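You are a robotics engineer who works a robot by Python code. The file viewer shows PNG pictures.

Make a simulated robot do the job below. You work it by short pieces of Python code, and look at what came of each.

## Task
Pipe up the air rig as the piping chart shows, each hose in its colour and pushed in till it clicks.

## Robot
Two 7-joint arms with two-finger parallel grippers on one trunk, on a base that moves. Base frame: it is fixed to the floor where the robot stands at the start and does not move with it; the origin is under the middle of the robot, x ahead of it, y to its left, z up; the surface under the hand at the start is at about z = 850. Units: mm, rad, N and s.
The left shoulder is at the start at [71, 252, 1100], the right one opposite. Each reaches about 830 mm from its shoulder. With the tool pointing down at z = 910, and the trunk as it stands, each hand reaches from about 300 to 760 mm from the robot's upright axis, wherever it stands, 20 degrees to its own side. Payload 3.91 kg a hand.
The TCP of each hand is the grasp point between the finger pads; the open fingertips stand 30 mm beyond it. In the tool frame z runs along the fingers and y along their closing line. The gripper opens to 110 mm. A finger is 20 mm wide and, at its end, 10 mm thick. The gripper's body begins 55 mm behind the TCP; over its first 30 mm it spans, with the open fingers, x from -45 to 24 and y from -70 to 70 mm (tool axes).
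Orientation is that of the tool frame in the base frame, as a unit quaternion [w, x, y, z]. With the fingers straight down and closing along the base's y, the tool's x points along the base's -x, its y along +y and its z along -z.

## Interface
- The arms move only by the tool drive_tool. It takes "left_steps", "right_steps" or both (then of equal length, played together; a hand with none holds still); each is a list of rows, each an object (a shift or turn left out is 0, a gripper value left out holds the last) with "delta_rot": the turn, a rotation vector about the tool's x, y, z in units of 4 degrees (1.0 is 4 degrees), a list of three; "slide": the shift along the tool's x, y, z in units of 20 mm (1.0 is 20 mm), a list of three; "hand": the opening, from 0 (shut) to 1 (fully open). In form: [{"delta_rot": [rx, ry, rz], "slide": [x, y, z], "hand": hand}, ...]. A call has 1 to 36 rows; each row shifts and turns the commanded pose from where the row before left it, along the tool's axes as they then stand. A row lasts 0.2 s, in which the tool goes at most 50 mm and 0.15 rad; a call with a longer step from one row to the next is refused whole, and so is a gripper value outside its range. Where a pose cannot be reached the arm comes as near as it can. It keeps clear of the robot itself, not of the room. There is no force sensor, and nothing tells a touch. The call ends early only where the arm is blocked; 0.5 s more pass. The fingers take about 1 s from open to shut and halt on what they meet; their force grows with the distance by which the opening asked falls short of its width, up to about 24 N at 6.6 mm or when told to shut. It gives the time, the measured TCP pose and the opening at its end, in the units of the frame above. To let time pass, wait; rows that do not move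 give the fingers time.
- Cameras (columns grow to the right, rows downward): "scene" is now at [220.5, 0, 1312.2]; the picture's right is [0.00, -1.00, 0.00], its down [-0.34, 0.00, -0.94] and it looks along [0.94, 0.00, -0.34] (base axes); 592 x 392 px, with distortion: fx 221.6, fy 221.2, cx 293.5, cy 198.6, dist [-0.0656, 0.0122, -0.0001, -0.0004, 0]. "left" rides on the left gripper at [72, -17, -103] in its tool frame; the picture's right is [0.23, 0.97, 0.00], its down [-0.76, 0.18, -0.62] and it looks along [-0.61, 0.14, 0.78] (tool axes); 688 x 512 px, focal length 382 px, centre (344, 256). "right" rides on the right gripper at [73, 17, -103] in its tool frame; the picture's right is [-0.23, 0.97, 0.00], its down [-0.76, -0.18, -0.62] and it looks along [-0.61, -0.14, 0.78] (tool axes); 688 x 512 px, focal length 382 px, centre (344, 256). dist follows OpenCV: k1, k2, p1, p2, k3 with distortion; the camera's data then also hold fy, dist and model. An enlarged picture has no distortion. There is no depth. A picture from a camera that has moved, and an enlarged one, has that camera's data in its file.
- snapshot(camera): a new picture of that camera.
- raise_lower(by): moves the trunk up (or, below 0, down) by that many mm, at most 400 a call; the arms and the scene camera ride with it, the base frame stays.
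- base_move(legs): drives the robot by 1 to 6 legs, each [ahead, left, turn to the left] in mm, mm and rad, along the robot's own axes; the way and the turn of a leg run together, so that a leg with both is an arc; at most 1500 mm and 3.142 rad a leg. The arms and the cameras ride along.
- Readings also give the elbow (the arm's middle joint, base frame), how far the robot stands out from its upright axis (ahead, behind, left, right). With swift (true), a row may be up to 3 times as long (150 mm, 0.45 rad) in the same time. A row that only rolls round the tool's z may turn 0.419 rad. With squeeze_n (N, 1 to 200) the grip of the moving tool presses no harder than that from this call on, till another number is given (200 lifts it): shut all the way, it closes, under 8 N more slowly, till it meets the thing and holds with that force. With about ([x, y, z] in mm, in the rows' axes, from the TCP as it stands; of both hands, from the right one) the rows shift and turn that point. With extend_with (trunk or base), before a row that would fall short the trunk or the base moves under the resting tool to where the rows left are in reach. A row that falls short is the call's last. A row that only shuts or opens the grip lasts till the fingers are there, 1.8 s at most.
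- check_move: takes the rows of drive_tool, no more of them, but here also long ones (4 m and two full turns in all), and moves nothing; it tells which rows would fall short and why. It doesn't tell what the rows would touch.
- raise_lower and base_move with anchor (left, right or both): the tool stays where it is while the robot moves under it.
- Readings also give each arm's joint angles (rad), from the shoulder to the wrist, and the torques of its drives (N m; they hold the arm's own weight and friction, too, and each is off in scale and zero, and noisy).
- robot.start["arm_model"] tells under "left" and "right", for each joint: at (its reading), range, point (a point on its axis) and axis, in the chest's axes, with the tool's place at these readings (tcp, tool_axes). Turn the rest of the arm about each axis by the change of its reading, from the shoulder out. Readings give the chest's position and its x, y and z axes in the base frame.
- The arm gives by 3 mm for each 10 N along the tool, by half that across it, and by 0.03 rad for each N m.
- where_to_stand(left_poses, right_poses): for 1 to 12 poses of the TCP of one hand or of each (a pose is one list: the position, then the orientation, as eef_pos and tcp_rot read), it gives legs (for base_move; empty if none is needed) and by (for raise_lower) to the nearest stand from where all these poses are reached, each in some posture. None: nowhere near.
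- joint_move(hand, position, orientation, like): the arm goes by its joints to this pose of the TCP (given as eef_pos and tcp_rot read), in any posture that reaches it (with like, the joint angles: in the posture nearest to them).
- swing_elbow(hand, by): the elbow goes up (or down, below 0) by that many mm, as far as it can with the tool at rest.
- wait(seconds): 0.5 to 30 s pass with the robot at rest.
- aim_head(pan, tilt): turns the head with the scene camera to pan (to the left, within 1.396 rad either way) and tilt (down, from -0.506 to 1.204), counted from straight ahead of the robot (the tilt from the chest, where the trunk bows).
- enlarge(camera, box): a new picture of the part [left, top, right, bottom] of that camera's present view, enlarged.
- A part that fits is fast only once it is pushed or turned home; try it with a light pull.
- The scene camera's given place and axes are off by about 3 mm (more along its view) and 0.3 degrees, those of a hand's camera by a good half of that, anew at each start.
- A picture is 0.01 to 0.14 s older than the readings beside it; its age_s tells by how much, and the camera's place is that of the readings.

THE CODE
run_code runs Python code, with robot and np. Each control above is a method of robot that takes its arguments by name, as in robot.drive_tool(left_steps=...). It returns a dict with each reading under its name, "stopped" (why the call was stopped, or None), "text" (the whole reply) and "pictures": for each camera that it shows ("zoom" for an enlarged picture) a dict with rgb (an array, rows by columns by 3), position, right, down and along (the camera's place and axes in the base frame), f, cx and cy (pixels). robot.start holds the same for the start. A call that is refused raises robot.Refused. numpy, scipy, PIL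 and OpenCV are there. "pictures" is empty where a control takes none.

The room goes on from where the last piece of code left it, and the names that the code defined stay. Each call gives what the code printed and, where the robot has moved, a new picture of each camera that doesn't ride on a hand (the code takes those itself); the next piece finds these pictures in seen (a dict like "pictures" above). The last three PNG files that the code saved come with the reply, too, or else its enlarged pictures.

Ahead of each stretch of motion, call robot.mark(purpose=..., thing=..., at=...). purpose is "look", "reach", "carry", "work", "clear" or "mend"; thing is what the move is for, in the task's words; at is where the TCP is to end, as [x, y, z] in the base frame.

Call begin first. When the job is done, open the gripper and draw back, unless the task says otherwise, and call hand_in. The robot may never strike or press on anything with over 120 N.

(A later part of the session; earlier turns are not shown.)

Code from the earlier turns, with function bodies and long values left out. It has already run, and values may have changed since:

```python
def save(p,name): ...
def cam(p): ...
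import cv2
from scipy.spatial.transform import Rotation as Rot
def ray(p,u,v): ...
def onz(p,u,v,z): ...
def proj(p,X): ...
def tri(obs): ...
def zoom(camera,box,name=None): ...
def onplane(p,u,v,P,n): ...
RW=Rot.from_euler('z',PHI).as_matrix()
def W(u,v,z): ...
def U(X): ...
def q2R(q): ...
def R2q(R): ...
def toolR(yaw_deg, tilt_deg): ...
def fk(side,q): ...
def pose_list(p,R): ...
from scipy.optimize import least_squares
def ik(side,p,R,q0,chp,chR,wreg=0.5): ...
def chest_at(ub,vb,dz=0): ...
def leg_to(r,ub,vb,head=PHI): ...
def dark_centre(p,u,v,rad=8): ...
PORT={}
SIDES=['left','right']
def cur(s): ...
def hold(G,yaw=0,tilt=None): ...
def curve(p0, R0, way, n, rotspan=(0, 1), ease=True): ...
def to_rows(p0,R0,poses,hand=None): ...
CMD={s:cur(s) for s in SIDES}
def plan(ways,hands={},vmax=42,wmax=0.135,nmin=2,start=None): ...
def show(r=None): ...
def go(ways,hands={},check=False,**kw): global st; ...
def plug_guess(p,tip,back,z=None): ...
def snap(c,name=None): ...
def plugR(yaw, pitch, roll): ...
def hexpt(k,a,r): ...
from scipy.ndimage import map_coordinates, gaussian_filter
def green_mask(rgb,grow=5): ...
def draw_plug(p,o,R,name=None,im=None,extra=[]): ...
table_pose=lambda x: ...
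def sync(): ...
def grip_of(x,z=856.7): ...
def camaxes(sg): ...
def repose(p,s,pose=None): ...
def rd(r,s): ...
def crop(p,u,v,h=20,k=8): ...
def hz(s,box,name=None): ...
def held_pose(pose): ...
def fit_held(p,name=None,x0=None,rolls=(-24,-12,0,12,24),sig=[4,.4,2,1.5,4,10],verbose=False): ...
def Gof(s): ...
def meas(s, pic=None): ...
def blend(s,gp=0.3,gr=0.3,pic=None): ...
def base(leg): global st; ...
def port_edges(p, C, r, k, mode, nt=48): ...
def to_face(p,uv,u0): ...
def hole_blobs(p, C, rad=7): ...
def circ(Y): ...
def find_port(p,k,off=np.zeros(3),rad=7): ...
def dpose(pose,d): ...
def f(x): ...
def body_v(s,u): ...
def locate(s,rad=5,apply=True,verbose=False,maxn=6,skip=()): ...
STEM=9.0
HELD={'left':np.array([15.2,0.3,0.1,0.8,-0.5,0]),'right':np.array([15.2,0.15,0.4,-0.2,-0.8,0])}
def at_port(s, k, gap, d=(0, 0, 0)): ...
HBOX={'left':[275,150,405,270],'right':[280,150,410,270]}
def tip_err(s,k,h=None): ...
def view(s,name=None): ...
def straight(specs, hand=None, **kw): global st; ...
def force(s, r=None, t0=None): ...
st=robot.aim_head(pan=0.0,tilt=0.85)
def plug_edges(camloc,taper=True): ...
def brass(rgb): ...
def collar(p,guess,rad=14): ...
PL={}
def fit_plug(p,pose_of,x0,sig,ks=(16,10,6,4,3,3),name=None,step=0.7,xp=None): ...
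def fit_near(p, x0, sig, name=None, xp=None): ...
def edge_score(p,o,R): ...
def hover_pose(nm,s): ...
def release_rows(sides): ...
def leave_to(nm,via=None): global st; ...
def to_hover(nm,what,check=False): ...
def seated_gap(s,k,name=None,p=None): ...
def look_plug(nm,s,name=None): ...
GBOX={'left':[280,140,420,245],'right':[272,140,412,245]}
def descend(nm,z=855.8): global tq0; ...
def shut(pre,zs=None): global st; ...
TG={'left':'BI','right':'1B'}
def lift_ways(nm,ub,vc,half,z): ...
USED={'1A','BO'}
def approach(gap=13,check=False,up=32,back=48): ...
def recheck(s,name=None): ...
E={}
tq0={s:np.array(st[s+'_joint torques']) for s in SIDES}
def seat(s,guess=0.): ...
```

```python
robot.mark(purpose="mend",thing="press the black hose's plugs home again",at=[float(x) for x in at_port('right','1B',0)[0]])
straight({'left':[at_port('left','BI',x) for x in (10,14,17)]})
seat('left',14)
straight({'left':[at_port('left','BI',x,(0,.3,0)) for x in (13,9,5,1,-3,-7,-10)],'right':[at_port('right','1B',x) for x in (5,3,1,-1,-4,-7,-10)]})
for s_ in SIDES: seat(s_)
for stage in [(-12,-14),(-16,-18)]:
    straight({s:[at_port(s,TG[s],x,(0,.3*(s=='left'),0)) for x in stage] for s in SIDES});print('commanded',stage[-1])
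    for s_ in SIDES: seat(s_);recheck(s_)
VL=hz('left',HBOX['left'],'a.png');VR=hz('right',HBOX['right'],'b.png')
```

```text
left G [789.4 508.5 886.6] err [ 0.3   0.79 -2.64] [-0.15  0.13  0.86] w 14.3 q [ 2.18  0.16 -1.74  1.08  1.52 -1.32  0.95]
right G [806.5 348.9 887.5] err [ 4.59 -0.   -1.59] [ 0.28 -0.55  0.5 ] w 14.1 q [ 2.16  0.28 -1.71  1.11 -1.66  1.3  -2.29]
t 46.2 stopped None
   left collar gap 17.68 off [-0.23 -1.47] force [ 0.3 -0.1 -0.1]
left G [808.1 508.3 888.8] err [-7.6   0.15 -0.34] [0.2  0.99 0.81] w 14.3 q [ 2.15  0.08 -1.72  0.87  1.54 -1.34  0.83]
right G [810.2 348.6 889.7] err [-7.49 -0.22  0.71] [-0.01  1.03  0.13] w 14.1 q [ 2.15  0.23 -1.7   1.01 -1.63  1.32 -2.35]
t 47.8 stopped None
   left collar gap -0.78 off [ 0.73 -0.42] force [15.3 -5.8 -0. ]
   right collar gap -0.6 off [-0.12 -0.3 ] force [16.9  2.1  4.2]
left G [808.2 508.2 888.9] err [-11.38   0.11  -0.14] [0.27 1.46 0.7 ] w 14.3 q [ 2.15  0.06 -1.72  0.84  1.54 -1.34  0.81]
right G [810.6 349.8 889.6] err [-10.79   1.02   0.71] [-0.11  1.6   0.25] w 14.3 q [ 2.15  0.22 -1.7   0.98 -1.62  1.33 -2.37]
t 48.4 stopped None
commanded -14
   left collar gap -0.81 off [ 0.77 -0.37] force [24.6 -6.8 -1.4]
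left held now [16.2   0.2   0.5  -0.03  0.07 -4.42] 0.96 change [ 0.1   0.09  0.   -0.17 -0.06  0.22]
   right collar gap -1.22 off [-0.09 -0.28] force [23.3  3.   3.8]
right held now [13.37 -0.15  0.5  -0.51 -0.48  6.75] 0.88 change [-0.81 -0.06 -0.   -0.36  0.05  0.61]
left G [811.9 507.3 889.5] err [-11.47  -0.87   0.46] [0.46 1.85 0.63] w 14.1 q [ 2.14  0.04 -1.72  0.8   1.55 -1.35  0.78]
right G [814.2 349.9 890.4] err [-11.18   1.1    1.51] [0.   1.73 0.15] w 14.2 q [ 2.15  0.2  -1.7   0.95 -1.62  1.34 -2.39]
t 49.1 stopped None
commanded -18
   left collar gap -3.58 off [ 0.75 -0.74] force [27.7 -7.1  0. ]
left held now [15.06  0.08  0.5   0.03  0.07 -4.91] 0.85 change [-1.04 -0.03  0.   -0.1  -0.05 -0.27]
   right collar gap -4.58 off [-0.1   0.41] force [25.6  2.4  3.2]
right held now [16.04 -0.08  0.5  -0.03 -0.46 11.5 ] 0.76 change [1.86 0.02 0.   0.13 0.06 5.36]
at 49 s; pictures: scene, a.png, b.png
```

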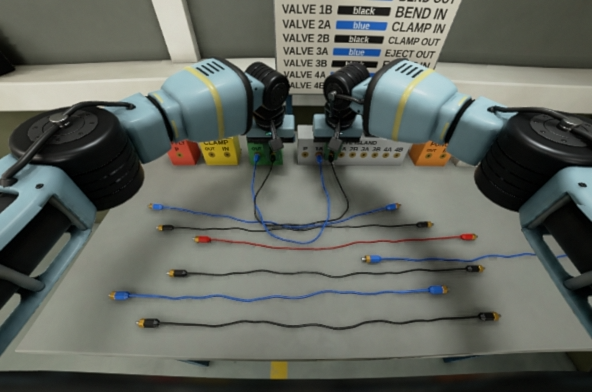

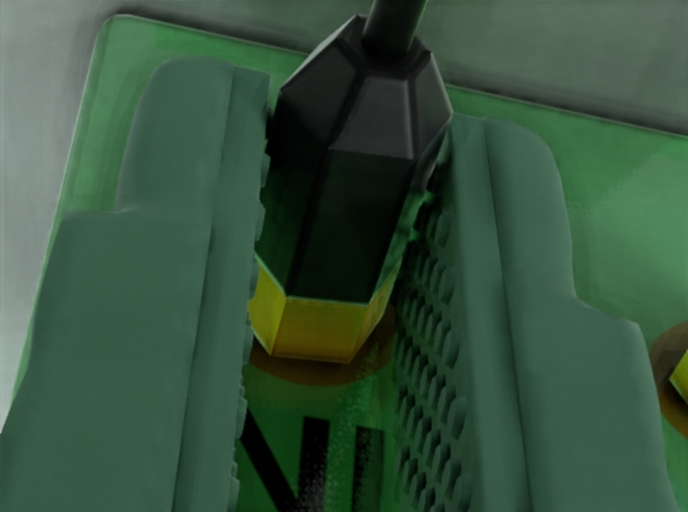

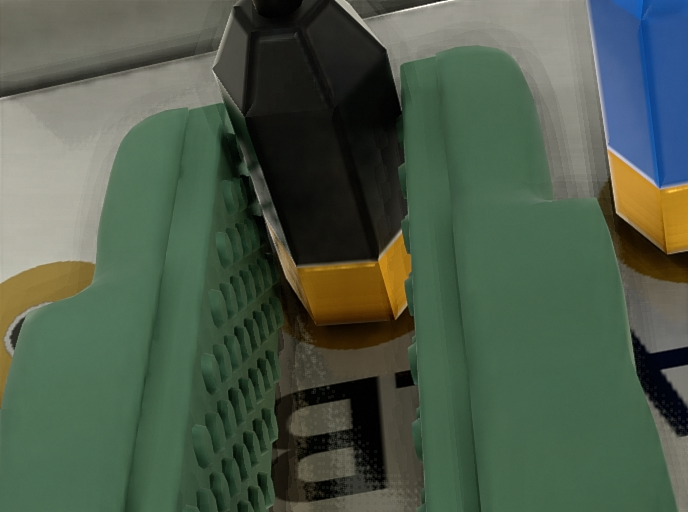

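```python
HELD['left'][0]-=2.87;HELD['right'][0]-=4.03
robot.mark(purpose="work",thing="light pull on the black hose's plugs",at=[float(x) for x in at_port('right','1B',4)[0]])
straight({s:[at_port(s,TG[s],x,(0,.5*(s=='left'),0)) for x in (-10,-5,0,2.5)] for s in SIDES})
g0={s_:seat(s_)[0] for s_ in SIDES};act=list(SIDES)
for x in (3.5,4.4,5.3,6.3):
    straight({s:[at_port(s,TG[s],x,(0,.5*(s=='left'),0))] for s in act});print('commanded',x)
    for s_ in list(act):
        if seat(s_)[0]>g0[s_]+0.4: act.remove(s_)
    if not act: break
VL=hz('left',HBOX['left'],'a.png');VR=hz('right',HBOX['right'],'b.png')
```

```text
left G [811.5 508.7 887.6] err [ 4.76  0.62 -1.63] [-0.3  -0.35  0.73] w 14.0 q [ 2.17  0.1  -1.75  0.94  1.53 -1.3   0.87]
right G [814.8 348.8 888.8] err [ 4.91 -0.16 -0.33] [ 0.29 -0.44  0.27] w 14.1 q [ 2.16  0.26 -1.71  1.06 -1.66  1.3  -2.32]
t 50.2 stopped None
   left collar gap -0.84 off [ 0.5  -1.09] force [-7.2 -0.3 -1.4]
   right collar gap -0.44 off [-0.07  0.21] force [-2.7 -1.3 -0.2]
left G [810.7 507.6 888.1] err [ 4.94 -0.54 -1.23] [-0.17 -0.45  0.74] w 14.0 q [ 2.17  0.11 -1.75  0.95  1.53 -1.3   0.88]
right G [814.6 348.8 888.8] err [ 5.79 -0.09 -0.33] [ 0.29 -0.45  0.26] w 14.1 q [ 2.16  0.26 -1.71  1.06 -1.66  1.3  -2.31]
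t 50.5 stopped None
commanded 3.5
   left collar gap -0.31 off [ 0.5  -1.15] force [-8.7 -0.4 -0.7]
   right collar gap -0.44 off [-0.07  0.19] force [-5.6 -0.3 -0.4]
left G [810.6 507.6 888. ] err [ 4.84 -0.57 -1.23] [-0.19 -0.34  0.74] w 14.0 q [ 2.17  0.11 -1.75  0.95  1.53 -1.3   0.88]
right G [814.6 348.7 888.8] err [ 6.5  -0.15 -0.43] [ 0.08 -0.71  0.34] w 14.1 q [ 2.16  0.26 -1.71  1.07 -1.66  1.3  -2.31]
t 50.8 stopped None
commanded 4.4
   right collar gap -0.35 off [-0.08  0.19] force [-7.5 -1.   0.3]
left G [810.7 507.6 888. ] err [ 4.94 -0.54 -1.23] [-0.19 -0.34  0.74] w 14.0 q [ 2.17  0.11 -1.75  0.95  1.53 -1.3   0.88]
right G [811.7 348.7 890.1] err [ 4.42 -0.26  0.87] [ 0.23 -0.92  0.36] w 14.1 q [ 2.16  0.26 -1.71  1.09 -1.66  1.3  -2.3 ]
t 51.3 stopped None
commanded 5.3
   right collar gap 0.64 off [-0.08  0.13] force [-8.9 -0.8  0.3]
at 51 s; pictures: scene, a.png, b.png
```

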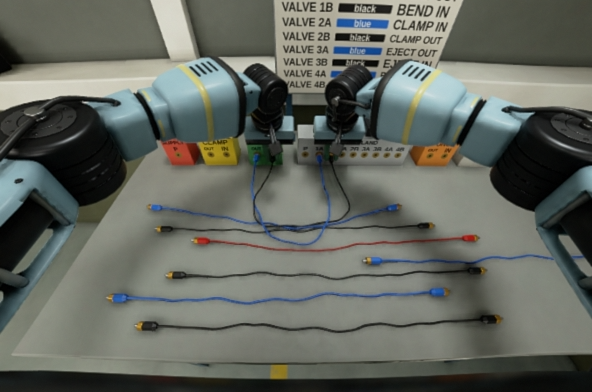

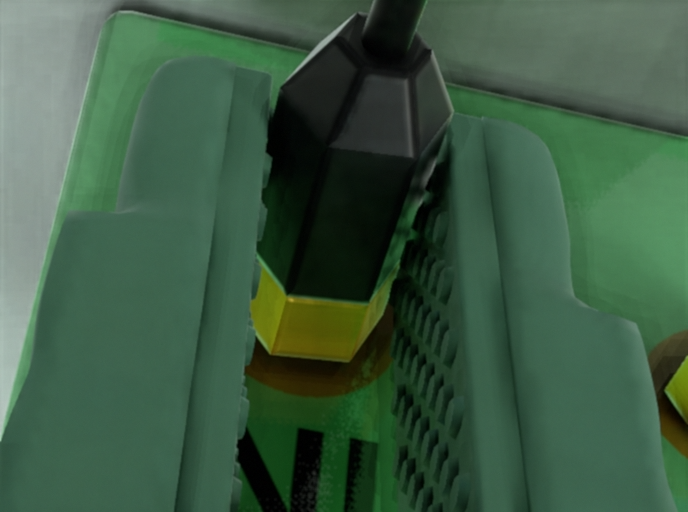

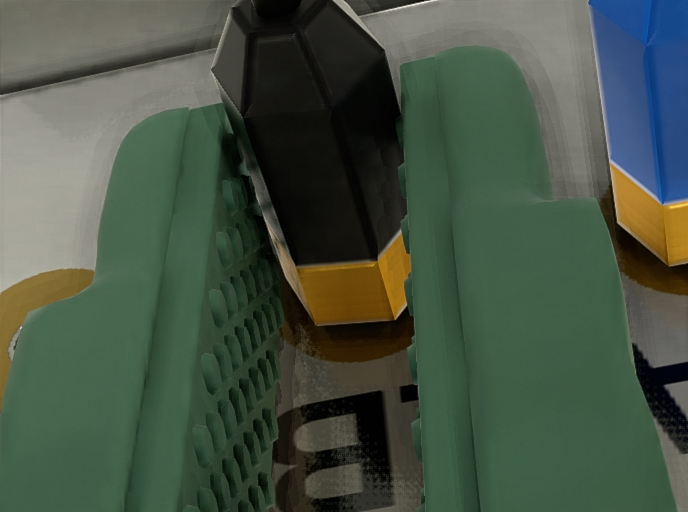

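```python
robot.mark(purpose="work",thing="press the black hose's plugs home",at=[float(x) for x in at_port('right','1B',0)[0]])
straight({'left':[at_port('left','BI',x,(0,.5,0)) for x in (0,-4,-7.5,-9.5)],'right':[at_port('right','1B',x) for x in (1,-3,-6.5,-8.5)]})
for s_ in SIDES: seat(s_)
def let_go(neutral):
    global st
    robot.mark(purpose="clear",thing="let go of the seated plugs",at=[float(x) for x in at_port('right',TG['right'],8,(0,0,26))[0]])
    rows={}
    for s in SIDES:
        tgt=at_port(s,TG[s],neutral[s]);up=[(tgt[0]+W(-2,0,9),tgt[1]),(tgt[0]+W(-8,0,26),tgt[1])]
        rows[s+'_steps']=to_rows(*CMD[s],[tgt])+[{'hand':0.2}]+to_rows(*tgt,up);CMD[s]=up[-1]
    st=robot.drive_tool(**rows);show()
let_go({'left':-2,'right':-1})
USED|={'1B','BI'}
for s_,ks in [('left',['BI','BO']),('right',['1B','1A'])]:
    locate(s_,skip=USED)
    for k in ks: seated_gap(s_,k)
save(hz('left',[250,100,530,310]),'a.png');save(hz('right',[260,90,500,270]),'b.png')
```

```text
left G [812.1 507.5 887.8] err [-5.95 -0.68 -1.33] [-0.02  1.08  0.66] w 14.0 q [ 2.16  0.07 -1.74  0.85  1.56 -1.33  0.81]
right G [813.6 348.3 889.6] err [-6.61 -0.52  0.57] [0.   0.91 0.14] w 14.1 q [ 2.15  0.22 -1.7   0.99 -1.64  1.32 -2.36]
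t 52.4 stopped None
   left collar gap -0.89 off [ 0.56 -0.93] force [12.  -3.2  1.2]
   right collar gap -0.49 off [-0.07  0.31] force [14.   1.7  1.2]
left G [803.  506.2 913.5] err [-0.14 -1.55 -1.73] [ 0.02 -0.19  0.77] w 22.0 q [ 2.2   0.12 -1.72  0.97  1.54 -1.35  0.88]
right G [805.  348.8 915.8] err [-0.39 -0.01  0.67] [-0.04 -0.5   0.21] w 22.2 q [ 2.2   0.27 -1.72  1.1  -1.62  1.33 -2.3 ]
t 53.8 stopped None
left ports ['P', 'CI', 'CO'] shift [-1.25 -0.86  1.5  -0.12  0.    0.43] res 0.2
left BI gap -0.25 [ 0.12  0.    0.02  0.36 -4.87] 1.0
left BO gap -0.01 [ 0.22  0.   -0.66 -2.19 -4.25] 0.86
right ports ['2B', 'P', '3A', '3B', '4A'] shift [-1.01 -0.36  2.12 -0.05 -0.   -0.07] res 0.1
right 1B gap 0.13 [ 0.06 -0.01 -0.1  -0.45  8.95] 0.9
right 1A gap 0.63 [ 0.01 -0.01 -1.66  2.11 -0.78] 0.84
at 54 s; pictures: scene, a.png, b.png
```

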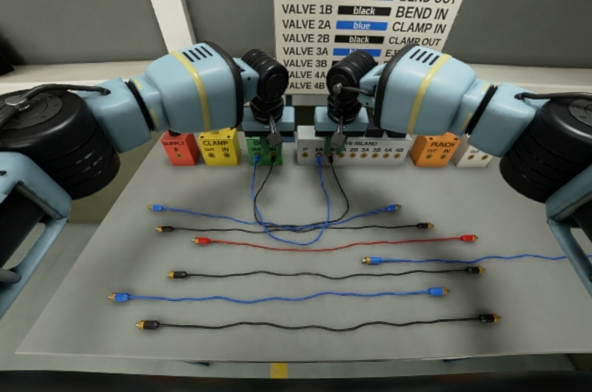

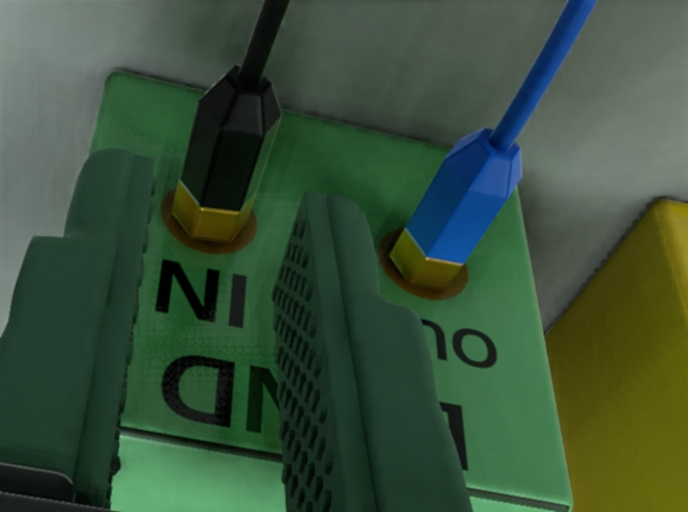

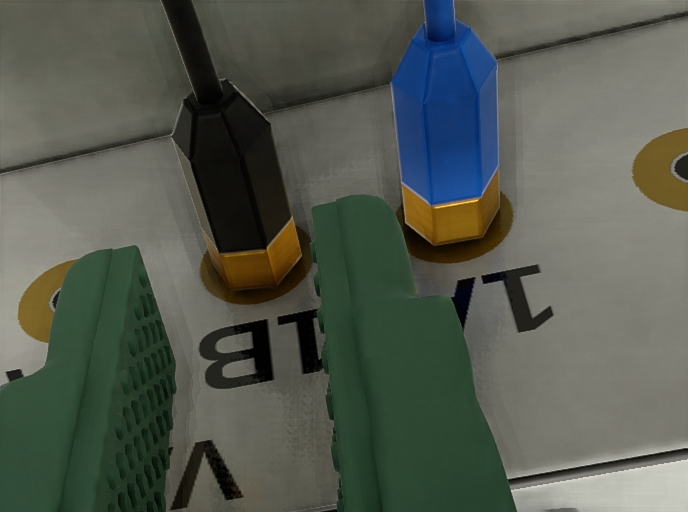

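```python
TG['right']='1A';HELD['right']=np.array([15.5,0,0,0,0,0.])
robot.mark(purpose="mend",thing="press the blue plug in VALVE 1A home",at=[float(x) for x in at_port('right','1A',0)[0]])
go({'right':[at_port('right','1A',4,(0,0,22)),at_port('right','1A',.5,(0,0,14))]},vmax=16)
locate('right',skip=USED)
straight({'right':[at_port('right','1A',.5,(0,0,z)) for z in (8,2,0)]})
locate('right',skip=USED);print(tip_err('right','1A'))
save(hz('right',[260,110,470,270]),'a.png')
```

```text
left G [802.6 505.7 913.8] err [ 0.74 -1.21 -2.93] [ 0.14 -0.19  0.34] w 22.0 q [ 2.2   0.12 -1.72  0.98  1.54 -1.35  0.88]
right G [807.8 381.3 903.5] err [ 1.33  0.59 -0.29] [ 0.   -0.31  0.16] w 22.2 q [ 2.18  0.17 -1.71  1.   -1.63  1.33 -2.29]
t 55.2 stopped None
right ports ['P', '2A', '2B', '3A', '3B'] shift [ 0.69  0.2  -1.06 -0.02  0.    0.04] res 0.0
left G [802.7 505.7 913.7] err [ 0.84 -1.19 -3.03] [ 0.14 -0.19  0.34] w 22.0 q [ 2.2   0.12 -1.72  0.98  1.54 -1.35  0.88]
right G [807.1 380.4 889.8] err [ 0.65 -0.32  0.01] [ 0.   -0.31  0.16] w 22.2 q [ 2.16  0.18 -1.72  1.01 -1.64  1.31 -2.28]
t 56.1 stopped None
right ports ['P', '2A', '2B', '3A', '3B'] shift [-0.38 -0.07  0.   -0.01 -0.    0.02] res 0.1
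(array([ 8.12, -0.06,  0.  ]), array([ 0.02, -0.  ]))
at 56 s; pictures: scene, a.png
```

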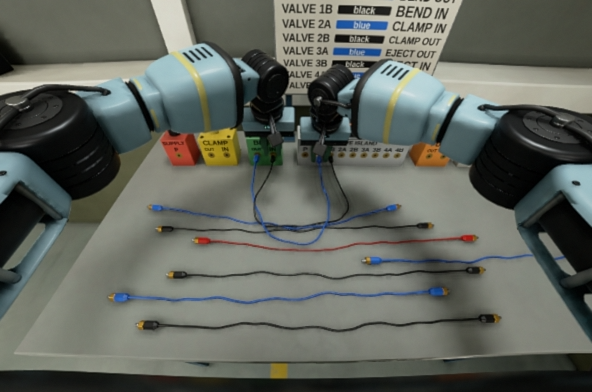

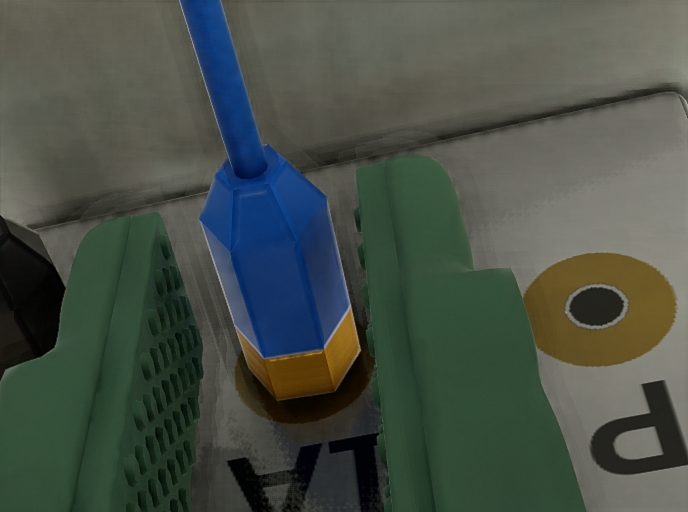

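```python
tq0['right']=np.array(st['right_joint torques'])
p0=CMD['right'];ps=[at_port('right','1A',x) for x in (-2,-5,-8.5)]
st=robot.drive_tool(right_steps=[{'hand':0.}]+to_rows(*p0,ps));CMD['right']=ps[-1];show();seat('right')
tgt=at_port('right','1A',0);up=[(tgt[0]+W(-2,0,9),tgt[1]),(tgt[0]+W(-8,0,26),tgt[1])]
robot.mark(purpose="clear",thing="let go of the blue plug",at=[float(x) for x in up[-1][0]])
st=robot.drive_tool(right_steps=to_rows(*CMD['right'],[tgt])+[{'hand':0.2}]+to_rows(*tgt,up));CMD['right']=up[-1];show()
locate('right',skip=USED);seated_gap('right','1A','a.png')
def rescan(nm,sides=SIDES,rad=30):
    S=snap('scene')
    for s_ in sides:
        x0=PL[nm,s_];uv=proj(S,W(*x0[:3]));a=np.array([np.cos(np.radians(x0[3])),np.sin(np.radians(x0[3])),0]);uv=proj(S,W(*(x0[:3]-12*a)))
        p=zoom('scene',[uv[0]-30,uv[1]-20,uv[0]+30,uv[1]+20]);c=collar(p,x0[:3]-4*a,rad)
        if c is None: print(nm,s_,'not found');continue
        cands=[]
        for dy in np.arange(-40,41,4):
            a=np.array([np.cos(np.radians(x0[3]+dy)),np.sin(np.radians(x0[3]+dy)),0])
            for da in (2,3.5,5):
                for du in (0,1.5): cands.append(np.r_[c[:2]+da*a[:2]+[du,0],856.5,x0[3]+dy,0,0])
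        g=max(cands,key=lambda x:edge_score(p,*table_pose(x)))
        x,q_,n_=fit_plug(p,table_pose,g,[5,5,.01,8,.05,5],ks=(6,4,3),name='b.png' if s_=='left' else 'c.png');print(nm,s_,x[:4].round(1),'was',x0[:4].round(1),q_);PL[nm,s_]=x
rescan('C')
```

```text
left G [799.8 505.4 914.9] err [-2.18 -1.52 -1.83] [ 0.16 -0.3   0.34] w 22.0 q [ 2.2   0.12 -1.72  0.97  1.54 -1.35  0.88]
right G [807.6 381.1 890.4] err [-7.2   0.41  0.81] [-0.11  1.19  0.29] w 13.9 q [ 2.15  0.14 -1.71  0.94 -1.62  1.33 -2.33]
t 57.4 stopped None
   right collar gap -0.04 off [-0.1  -0.07] force [18.1  2.5 -0.3]
left G [803.9 508.2 914.1] err [ 2.    1.32 -2.63] [ 0.14 -0.19  0.34] w 22.0 q [ 2.2   0.12 -1.72  0.97  1.54 -1.35  0.88]
right G [800.4 381.  915.8] err [1.49 0.09 0.11] [ 0.44 -0.14  0.22] w 21.8 q [ 2.2   0.2  -1.7   1.06 -1.62  1.35 -2.27]
t 58.9 stopped None
right ports ['P', '2A', '2B', '3A', '3B'] shift [ 0.44  0.19 -0.06  0.3  -0.   -0.08] res 0.2
right 1A gap -0.21 [ 0.06 -0.    0.19  0.81  3.21] 0.86
C left [659.  806.9 856.5  83.9] was [659.3 809.7 856.5  88.7] 1.0
C right [660.7 200.5 856.5 -76. ] was [658.  191.5 856.5 -89.3] 1.0
at 59 s; pictures: scene, a.png, b.png, c.png
```

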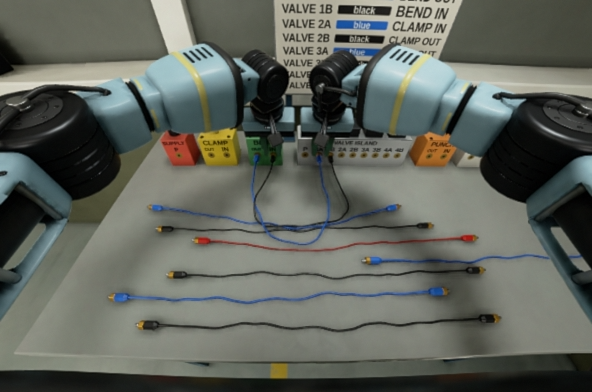

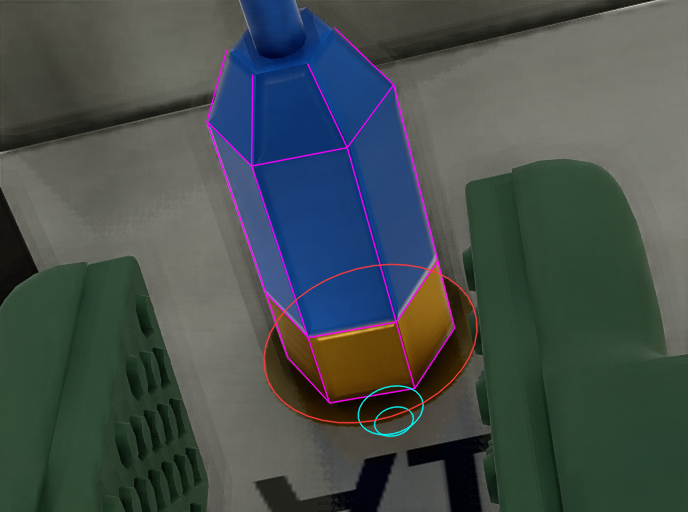

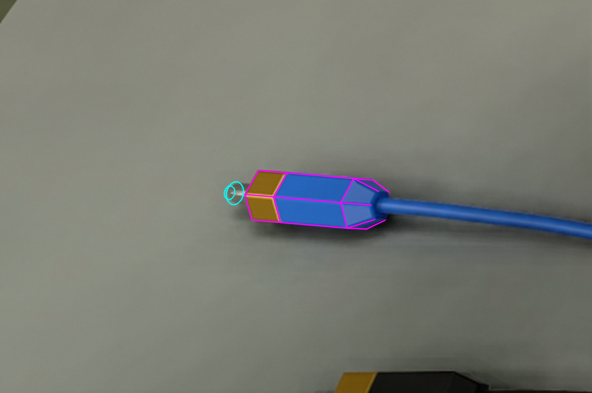

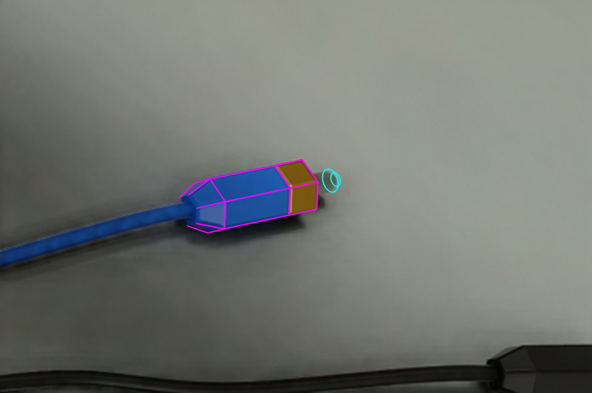

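```python
for s_ in SIDES: print(s_,meas(s_)[0].round(1)-CMD[s_][0].round(1))
to_hover('C','second blue hose, both plugs')
def look_plug(nm,s,name=None):
    x0=PL[nm,s];full=repose(snap(s),s);c=proj(full,W(*grip_of(x0,856.5)));c=np.clip(c,[80,60],[608,452])
    p=hz(s,[c[0]-80,c[1]-60,c[0]+80,c[1]+60]);a=np.array([np.cos(np.radians(x0[3])),np.sin(np.radians(x0[3])),0])
    col=collar(p,x0[:3]-4*a,16);g=np.r_[col[:2]+3*a[:2],856.5,x0[3],0,0]
    b=np.array([-a[1],a[0],0])
    g=max((np.r_[g[:3]+da*a+db*b,g[3]+dy,0,0] for da in np.arange(-3,3.1,.75) for db in (-1.5,-.75,0,.75,1.5) for dy in (-4,0,4)),key=lambda x:edge_score(p,*table_pose(x)))
    x,q_,n_=fit_plug(p,table_pose,g,[5,5,.02,5,.1,8],ks=(8,6,4,3,3),name=name)
    print(nm,s,x.round(2),'was',x0[:4].round(1),q_);PL[nm,s]=x;return p
for s_,fn in [('left','a.png'),('right','b.png')]:
    print(blend(s_,.4,.2));look_plug('C',s_,fn)
```

```text
left [ 1.5 -0.1 -2.4]
right [ 0.7 -0.2  0.6]
left G [660.3 793.4 906.7] err [ 2.7   0.89 -4.29] [-0.1  -0.1  -0.04] w 22.0 q [ 2.37  0.86 -1.9   1.71  1.54 -1.6   2.29]
right G [660.6 212.1 910.9] err [ 3.2  -2.48 -0.09] [-0.03 -0.38  0.24] w 21.8 q [ 2.32  0.67 -1.82  1.73 -1.6   1.62 -0.78]
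t 63.2 stopped None
(array([ 2.2,  0.1, -3.5]), array([-0.15, -0.08, -0.15]))
C left [659.89 803.9  856.5   84.42   0.    -7.16] was [659.  806.9 856.5  83.9] 0.98
(array([ 2.2, -2.2, -0. ]), array([-0.03, -0.35,  0.3 ]))
C right [662.92 194.92 856.5  -76.46  -0.02   1.2 ] was [660.7 200.5 856.5 -76. ] 0.94
at 63 s; pictures: scene, a.png, b.png
```

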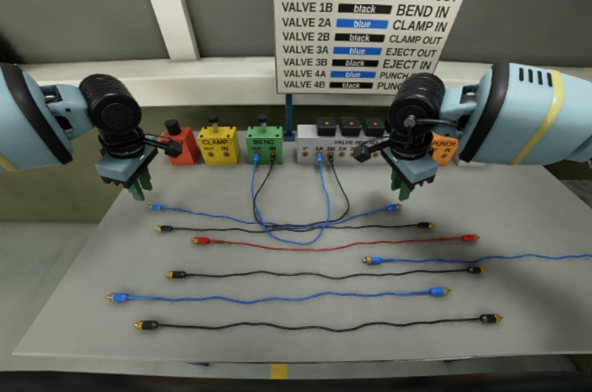

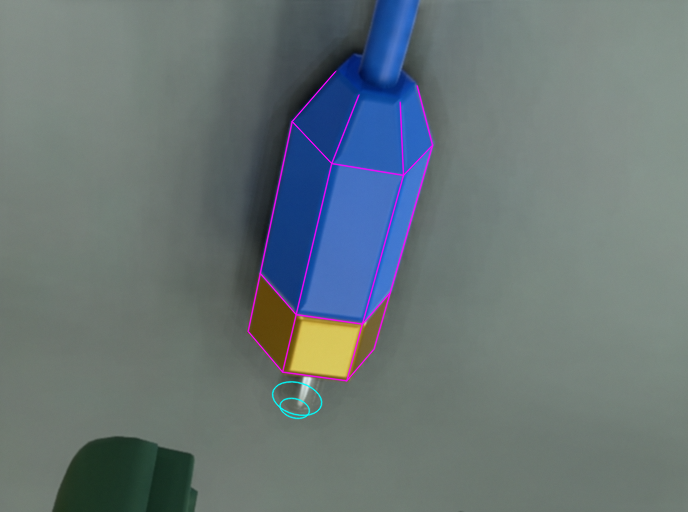

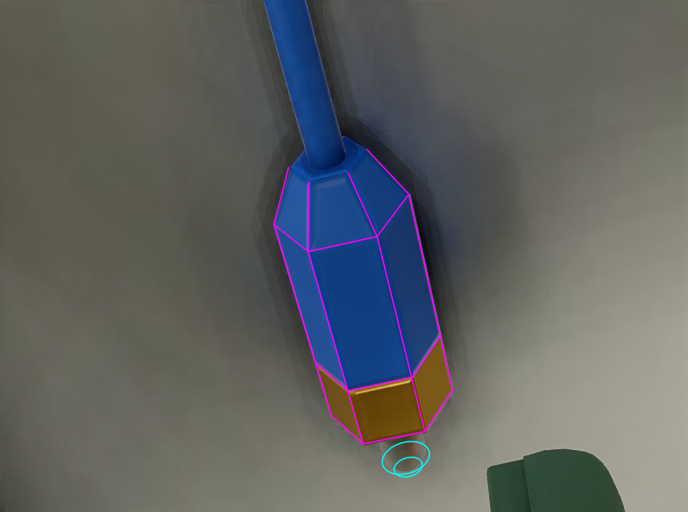

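```python
CMD['left']=(CMD['left'][0]+[0,0,-1.4],CMD['left'][1])
look_plug('C','left')
pre=descend('C')
```

```text
C left [659.91 802.89 856.5   84.38  -0.02  -8.86] was [659.9 803.9 856.5  84.4] 0.98
left G [657.4 788.  855.2] err [-1.19 -0.43 -0.59] [-0.16 -0.23 -0.18] w 22.0 q [ 2.26  0.84 -1.92  1.71  1.47 -1.52  2.34]
right G [660.8 207.1 855.8] err [ 1.1  -1.86  0.01] [-0.11 -0.39  0.17] w 21.9 q [ 2.23  0.66 -1.87  1.72 -1.68  1.53 -0.75]
t 64.5 stopped None
left plug in grip frame [15.32 -0.79  0.86  0.28 -0.1  -5.87] 0.91 reading z 855.9 force [-0.7 -0.   0.2]
right plug in grip frame [15.43  1.02  0.25  0.17 -0.14 -0.34] 0.82 reading z 856.4 force [-0.8  0.3 -3.9]
at 64 s; pictures: scene, a.png, b.png
```

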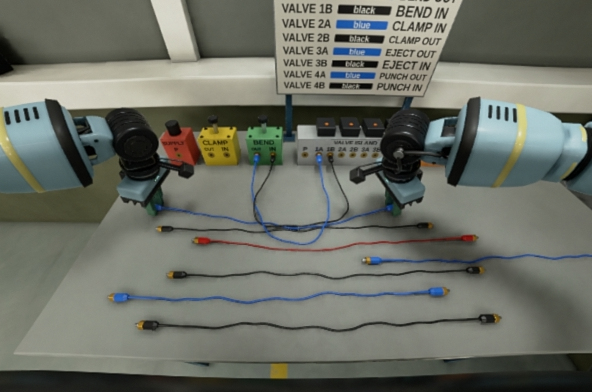

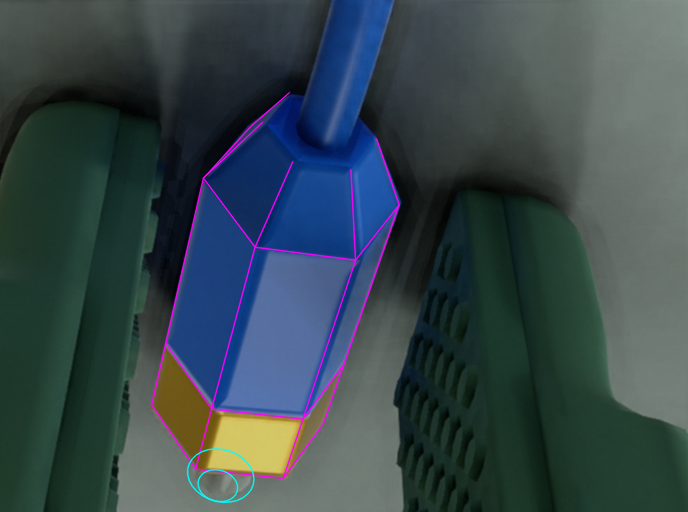

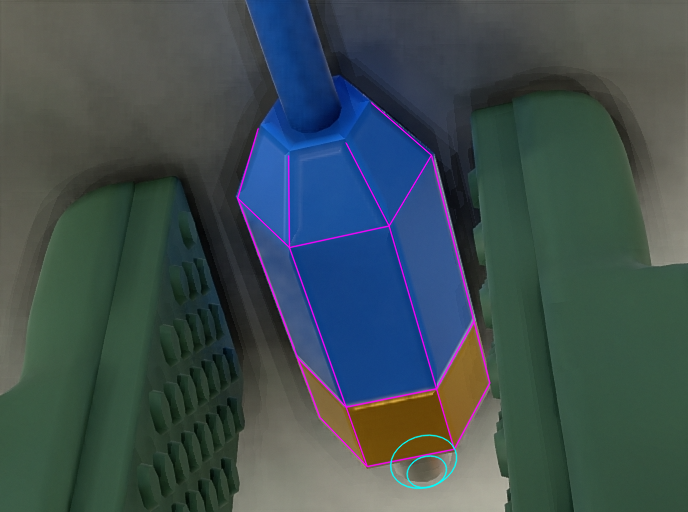

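```python
shut(pre,{'left':0.7,'right':0.5})
TG={'left':'CI','right':'2A'}
def carry(nm,what,check=False,gap=13,umid=715,zmid=945,out=45):
    ways={}
    for s,sg in [('left',1),('right',-1)]:
        G0=Gof(s);y0=PL[nm,s][3];pv=PORT[TG[s]][1]
        w1=G0+[3,-sg*12,32];mid=np.array([max(umid,G0[0]+10),pv+np.clip((G0[1]-pv)*.3,-out,out),zmid])
        ways[s]=[hold(w1,y0*.85),hold(mid,y0*.2),at_port(s,TG[s],42,(0,0,24)),at_port(s,TG[s],gap+8,(0,0,2)),at_port(s,TG[s],gap)]
    if not check: robot.mark(purpose="carry",thing=what,at=[float(x) for x in ways['right'][-1][0]])
    go(ways,check=check)
carry('C','',check=True)
carry('C','blue hose to VALVE 2A and CLAMP IN')
save(snap('left'),'a.png');save(snap('right'),'b.png')
```

```text
left G [656.  787.3 855.7] err [-2.48 -1.   -0.09] [-0.28 -0.04  0.2 ] w 14.1 q [ 2.26  0.84 -1.92  1.71  1.47 -1.52  2.35]
right G [660.6 207.3 855.8] err [ 1.07 -1.76  0.01] [-0.03 -0.02  0.21] w 13.9 q [ 2.23  0.66 -1.87  1.71 -1.67  1.53 -0.76]
t 65.0 stopped None
left held [15.32  0.22  0.7   0.64 -0.26 -8.6 ] 0.85 free z 1.1
right held [15.16 -0.32  0.5  -0.2  -0.45 -1.21] 0.87 free z 0.6
17 rows: every row is in reach
left G [794.8 638.6 888.9] err [ 0.73  0.73 -0.08] [-0.02 -0.18  0.21] w 14.0 q [ 2.19  0.47 -1.76  1.25  1.5  -1.27  0.8 ]
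right G [795.  319.3 888.8] err [ 0.79  2.35 -0.31] [-0.01 -0.09  0.3 ] w 13.9 q [ 2.17  0.37 -1.73  1.22 -1.66  1.29 -2.28]
t 68.9 stopped None
at 69 s; pictures: scene, a.png, b.png
```

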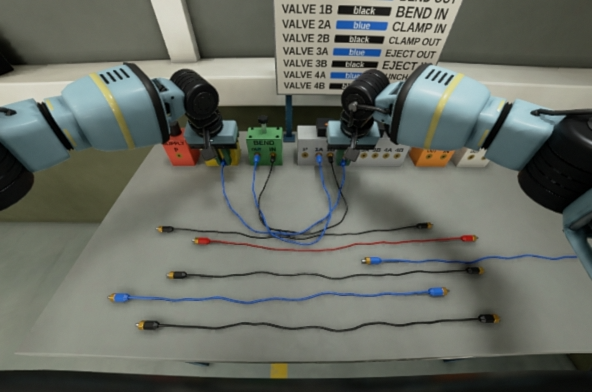

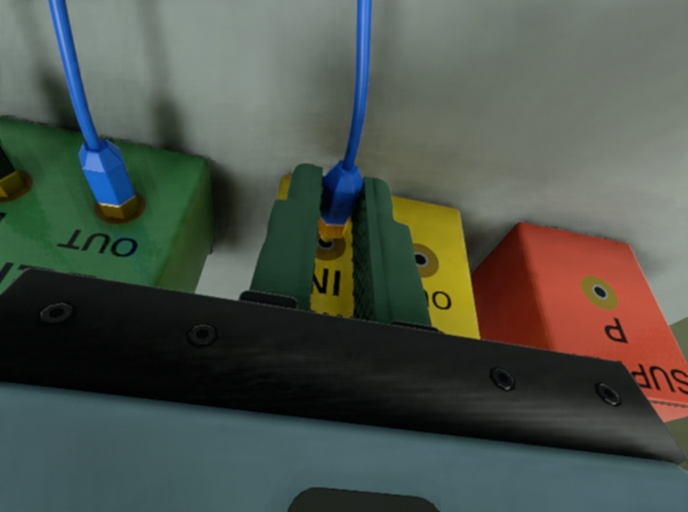

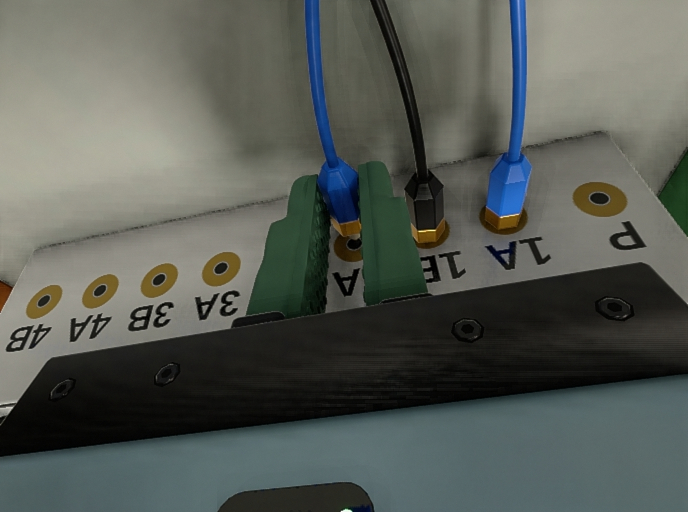

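```python
FM={}
def finger_mask(s):
    m=green_mask(snap(s)['rgb'],2).astype(np.uint8);keep=np.zeros_like(m);keep[150:345,215:455]=1;m&=keep
    uu,vv=np.meshgrid(np.arange(688),np.arange(512));m[vv>body_v(s,uu)-4]=1
    m[275:,190:480][:, :]|=((vv>body_v(s,uu)-14)[275:,190:480]).astype(np.uint8)
    return m>0
for s_ in SIDES: FM[s_,'shut']=finger_mask(s_)
def hull_mask(full,o,R,r=8.3):
    V=np.array([o+R@hexpt(k,a,r) for k in np.arange(0,6,.5) for a in (0.5,-30)]);m=np.zeros((512,688),np.uint8)
    cv2.fillConvexPoly(m,cv2.convexHull(proj(full,V).round().astype(np.int32)),1);return m>0
NT=72;TT=np.linspace(0,2*np.pi,NT,endpoint=False);DD=np.c_[0*TT,np.cos(TT),np.sin(TT)]
def samp(p,X):
    if '_sm' not in p:
        im=np.sqrt(p['rgb'].astype(float)+6);p['_sm']=np.stack([gaussian_filter(im[...,c],0.9) for c in range(3)],-1)
    uv=proj(p,X.reshape(-1,3)@RW.T)
    return np.stack([map_coordinates(p['_sm'][...,c],[uv[:,1],uv[:,0]],order=1,mode='nearest') for c in range(3)],-1).reshape(X.shape)
def cdiff(a,b):
    d=a-b;dm=d.mean(-1,keepdims=True);return np.sqrt(.75*dm[...,0]**2+4*((d-dm)**2).sum(-1))
def locate2(s,held=True,apply=True,maxn=6,rad=4.5,quiet=False,name=None,prior=None):
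    full=repose(snap(s),s);G=Gof(s);key=(s,'shut' if st[s+'_gripper_width']<17 else 'open')
    if key not in FM: FM[key]=finger_mask(s)
    M=FM[key].copy()
    if held: M|=hull_mask(full,*held_pose(CMD[s])(HELD[s]))
    def free(X,M):
        uv=proj(full,X@RW.T);ins=(uv[:,0]>4)&(uv[:,0]<683)&(uv[:,1]>4)&(uv[:,1]<507);ui=np.clip(uv.round().astype(int),0,[687,511]);return ins&~M[ui[:,1],ui[:,0]]
    obs=[];dbg=[]
    for k in sorted(PORT,key=lambda k:abs(PORT[k][1]-G[1])):
        if len(obs)>=maxn: break
        C=PORT[k]+[.31,0,0]
        if (W(*C)-full['position'])@full['along']<60: continue
        Mk=M|hull_mask(full,W(*PORT[k]),RW) if k in USED else M
        ok=free(C+9.5*DD,Mk)
        if ok.mean()<.25: continue
        c=np.clip(proj(full,W(*C)),[64,48],[624,464]);p=hz(s,[c[0]-64,c[1]-48,c[0]+64,c[1]+48])
        t=np.arange(-rad,rad+.01,.3);S=np.array([[0,a,b] for a in t for b in t])
        a_=samp(p,C+S[:,None]+8.9*DD[ok]);b_=samp(p,C+S[:,None]+10.1*DD[ok]);c_=samp(p,C+S[:,None]+8.2*DD[ok])
        sc=(np.minimum(cdiff(a_,b_),2.)-np.minimum(cdiff(a_,c_),2.)).mean(1);C2=C+S[np.argmax(sc)]
        ok=free(C2+9.5*DD,Mk)&free(C2+10.3*DD,Mk)&free(C2+8.7*DD,Mk)
        rs=np.arange(8.5,10.51,.04);pr=samp(p,C2+rs[None,:,None]*DD[:,None]);g=cdiff(pr[:,10:],pr[:,:-10]);i=np.argmax(g,1)
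        ok&=(i>0)&(i<g.shape[1]-1)&(g.max(1)>.5)
        if ok.sum()<14: continue
        X=C2+rs[i+5][:,None]*DD;o=least_squares(lambda x:np.hypot(X[ok,1]-x[0],X[ok,2]-x[1])-9.5,C2[1:],loss='cauchy',f_scale=.12)
        inl=np.abs(o.fun)<.25
        if inl.mean()<.6 or inl.sum()<14: continue
        obs.append((p,k,proj(p,X[ok][inl]@RW.T)));dbg.append((k,int(inl.sum()),(o.x-C[1:]).round(1).tolist()))
    if not obs: print(s,'no ports');return None
    def f(d):
        out=[]
        for p,k,uv in obs:
            Y=to_face(repose(p,s,dpose(p['pose'],d)),uv,PORT[k][0]+.31);out.append((np.hypot(Y[:,1]-PORT[k][1],Y[:,2]-PORT[k][2])-9.5)/.25)
        return np.r_[np.concatenate(out),d[:3]/3,d[3:]/[.25,.02,.25]]
    m=np.median([x[2] for x in dbg],0)
    o=least_squares(f,[0,-m[0],-m[1],0,0,0],loss='soft_l1',f_scale=1.5);sd=np.sqrt(np.diag(np.linalg.inv(o.jac.T@o.jac)))
    if not quiet: print(s,dbg,'shift',o.x.round(2),'sd',sd[:3].round(2),'rms',(np.std(o.fun[:-6])*.25).round(2))
    if apply: CMD[s]=dpose(CMD[s],o.x)
    return o.x
for s_,fn in [('left','a.png'),('right','b.png')]:
    locate(s_,skip=USED,apply=False);locate2(s_,apply=False);m=meas(s_);print('reading',U(m[0]-CMD[s_][0]).round(1),U(np.degrees(Rot.from_matrix(m[1]@CMD[s_][1].T).as_rotvec())).round(2));recheck(s_,fn)
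```

```text
left ports ['SUP'] shift [ 0.46 -0.19  0.3   0.01 -0.   -0.01] res 0.0
left [('CI', 26, [-0.1, -0.6]), ('CO', 36, [0.2, -0.8]), ('BI', 14, [-0.7, -1.1]), ('SUP', 48, [0.6, -0.8])] shift [ 0.58  0.13  0.29  0.   -0.   -0.01] sd [0.07 0.06 0.05] rms 0.08
reading [0.8 0.4 0.9] [-0.05 -0.12  0.18]
left held now [15.33  0.08  0.7   0.51 -0.55 -8.99] 0.91 change [ 0.02 -0.14  0.   -0.14 -0.29 -0.39]
right ports ['3A', '3B', 'P', '4A', '4B'] shift [-0.5   1.24 -0.57 -0.04  0.    0.02] res 0.1
right [('2A', 28, [-1.3, 1.0]), ('1B', 19, [-1.4, 1.1]), ('1A', 39, [-1.4, 1.1]), ('3A', 72, [-0.9, 0.9]), ('3B', 72, [-0.9, 0.9]), ('P', 72, [-1.5, 1.0])] shift [-0.39  1.29 -0.7  -0.07 -0.01 -0.03] sd [0.04 0.06 0.04] rms 0.07
reading [-0.1  1.9  0. ] [ 0.02 -0.12  0.31]
right held now [15.13 -0.29  0.5  -0.47 -0.58 -0.33] 0.93 change [-0.03  0.03 -0.   -0.27 -0.13  0.88]
at 69 s; pictures: a.png, b.png
```

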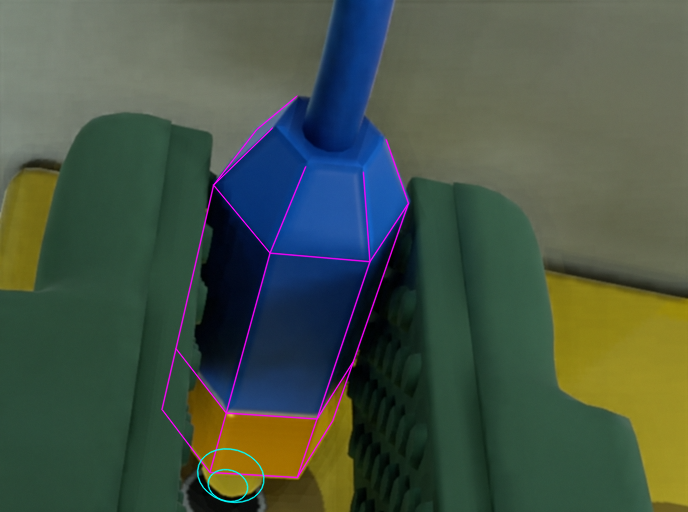

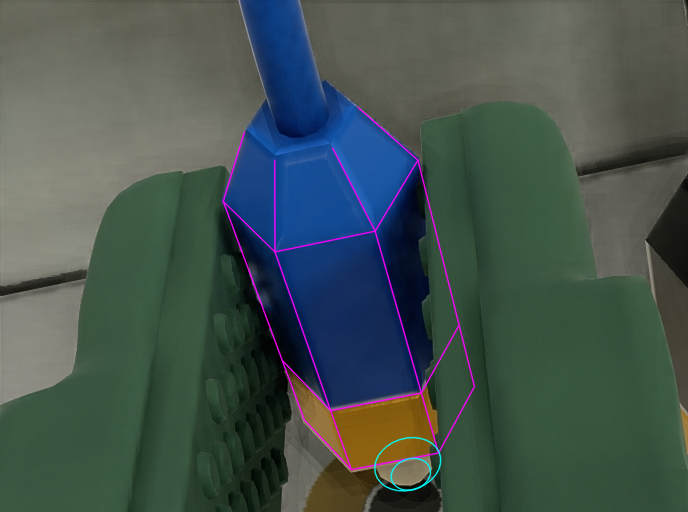

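```python
BIAS={'left':np.array([0,.25,-.15]),'right':np.array([0,-.05,-.15])}
def seat(s,guess=0.):
    keep=CMD[s];CMD[s]=at_port(s,TG[s],guess);d=locate2(s,quiet=True,rad=6)
    e=tip_err(s,TG[s])[0];CMD[s]=keep
    print('  ',s,'collar gap',None if d is None else round(STEM-e[0],2),'off',e[1:],'force',force(s));return STEM-e[0]
def push(what,sides=SIDES):
    global tq0
    tq0={s:np.array(st[s+'_joint torques']) for s in SIDES}
    robot.mark(purpose="work",thing=what,at=[float(x) for x in at_port(sides[-1],TG[sides[-1]],0)[0]])
    straight({s:[at_port(s,TG[s],g,BIAS[s]) for g in (11.5,10,8,5,1.5,-2,-5.5,-8.5,-10.5)] for s in sides})
    g={s:seat(s) for s in sides}
    for s,fn in [('left','a.png'),('right','b.png')]:
        if s in sides: recheck(s);hz(s,HBOX[s],fn)
    return g
for s_ in SIDES: locate2(s_,quiet=True);print(tip_err(s_,TG[s_]))
g=push('push blue hose into VALVE 2A and CLAMP IN')
```

```text
(array([-3.33,  0.14,  0.23]), array([0.03, 0.  ]))
(array([-4.39,  1.28, -0.69]), array([-0.03,  0.01]))
left G [809.  637.  887.5] err [-8.06 -1.2  -1.13] [0.16 0.9  0.38] w 14.0 q [ 2.19  0.4  -1.78  1.12  1.56 -1.27  0.73]
right G [809.9 316.6 888.5] err [-7.29 -0.33 -0.36] [-0.06  0.95  0.43] w 13.9 q [ 2.16  0.3  -1.73  1.06 -1.61  1.3  -2.38]
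t 70.9 stopped None
   left collar gap -0.75 off [ 0.26 -0.54] force [18.4 -1.8  0.2]
   right collar gap -1.44 off [-0.14 -1.08] force [14.5 -0.1  5. ]
left held now [15.32  0.18  0.7   0.77 -0.36 -7.92] 0.85 change [ 0.01 -0.03  0.    0.13 -0.1   0.68]
right held now [15.11 -0.44  0.5  -0.65 -0.58 -1.43] 0.93 change [-0.05 -0.12  0.   -0.45 -0.13 -0.22]
at 71 s; pictures: scene, a.png, b.png
```

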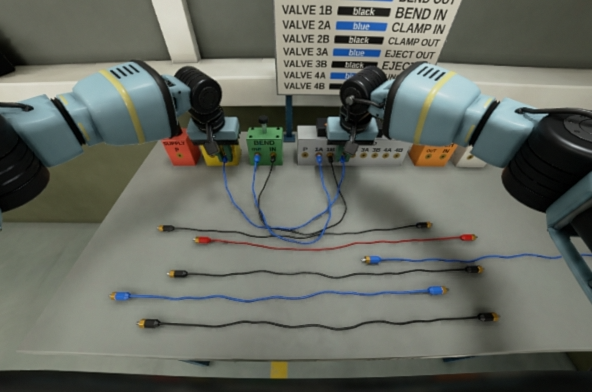

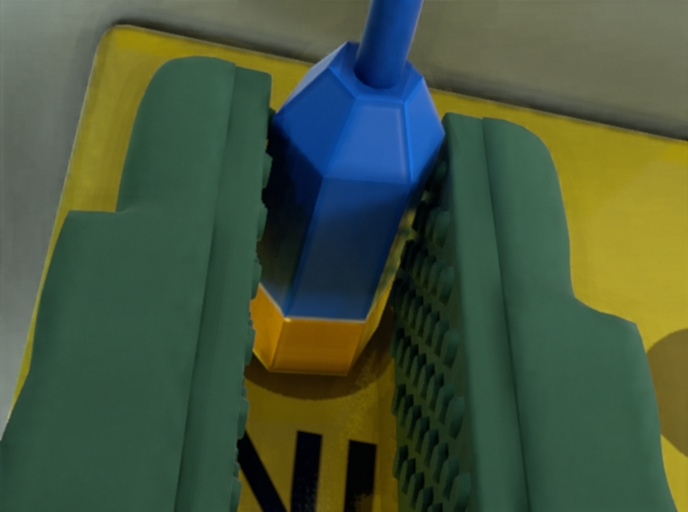

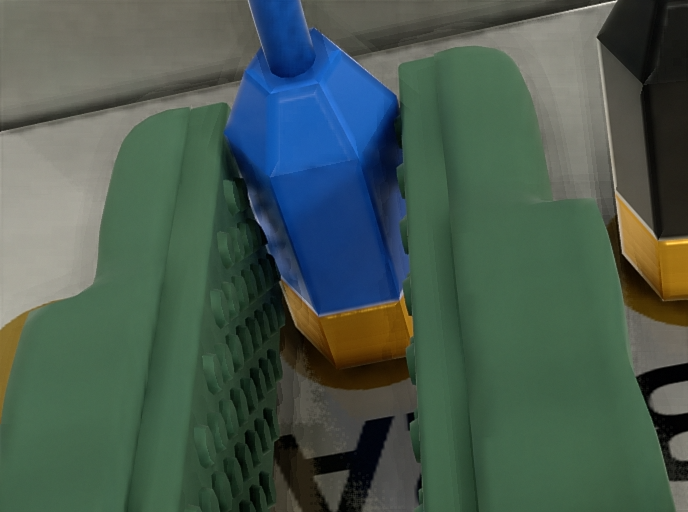

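```python
FM['left','open']=None;del FM['left','open']
def pull_and_go(what,g,lag=2.0):
    robot.mark(purpose="work",thing="light pull on "+what,at=[float(x) for x in at_port('right',TG['right'],2)[0]])
    straight({s:[at_port(s,TG[s],x,BIAS[s]) for x in (-6,g[s]-.5,g[s]+lag)] for s in SIDES})
    g2={s:seat(s) for s in SIDES}
    if max(g2[s]-g[s] for s in SIDES)>0.3: print('moved under the pull');return False
    let_go({s:g[s] for s in SIDES});USED.update(TG.values())
    for s,fn in [('left','a.png'),('right','b.png')]:
        locate2(s,held=False);seated_gap(s,TG[s],fn)
    return True
pull_and_go("the blue hose's plugs",g)
rescan('D')
```

```text
left G [809.  637.  887.3] err [ 3.15 -1.14 -1.53] [ 0.06 -0.17  0.45] w 14.0 q [ 2.2   0.43 -1.78  1.18  1.54 -1.26  0.77]
right G [809.9 316.6 888.1] err [ 3.33 -0.25 -0.86] [-0.11  0.01  0.06] w 13.9 q [ 2.17  0.33 -1.74  1.12 -1.64  1.29 -2.34]
t 71.7 stopped None
   left collar gap -0.71 off [ 0.25 -0.63] force [-0.8 -1.8 -0.6]
   right collar gap -1.44 off [-0.16 -1.21] force [-2.   0.1  4.4]
left G [801.4 636.9 914.8] err [ 1.58 -0.94 -0.18] [ 0.04 -0.29 -0.12] w 22.1 q [ 2.23  0.45 -1.76  1.22  1.55 -1.3   0.77]
right G [802.2 316.1 913.7] err [ 1.67 -0.79 -1.41] [-0.11  0.01  0.06] w 22.0 q [ 2.21  0.35 -1.72  1.16 -1.62  1.33 -2.32]
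t 73.1 stopped None
left [('CI', 21, [1.2, -0.3]), ('CO', 46, [1.4, -0.8]), ('BO', 35, [1.6, 0.3]), ('BI', 39, [2.1, 0.6])] shift [-0.15 -1.19  0.55  0.09 -0.   -0.39] sd [0.08 0.12 0.1 ] rms 0.09
left CI gap -0.35 [-0.13  0.   -0.57  0.41 -7.53] 0.94
right [('2A', 28, [0.6, 0.7]), ('1B', 25, [0.6, 0.6]), ('2B', 21, [0.6, 0.6]), ('1A', 31, [0.6, 0.6]), ('3A', 72, [0.8, 0.6]), ('3B', 72, [0.8, 0.6])] shift [-0.12 -0.56 -0.5  -0.09 -0.01 -0.05] sd [0.08 0.07 0.08] rms 0.07
right 2A gap 0.18 [ 0.11 -0.01 -0.12 -1.24  0.58] 0.84
D left [595.8 758.  856.5  90.4] was [595.2 758.6 856.5  90.7] 0.9
D right [605.2 142.6 856.5 -85.6] was [603.5 141.4 856.5 -89.1] 0.81
at 73 s; pictures: scene, a.png, b.png, c.png
```

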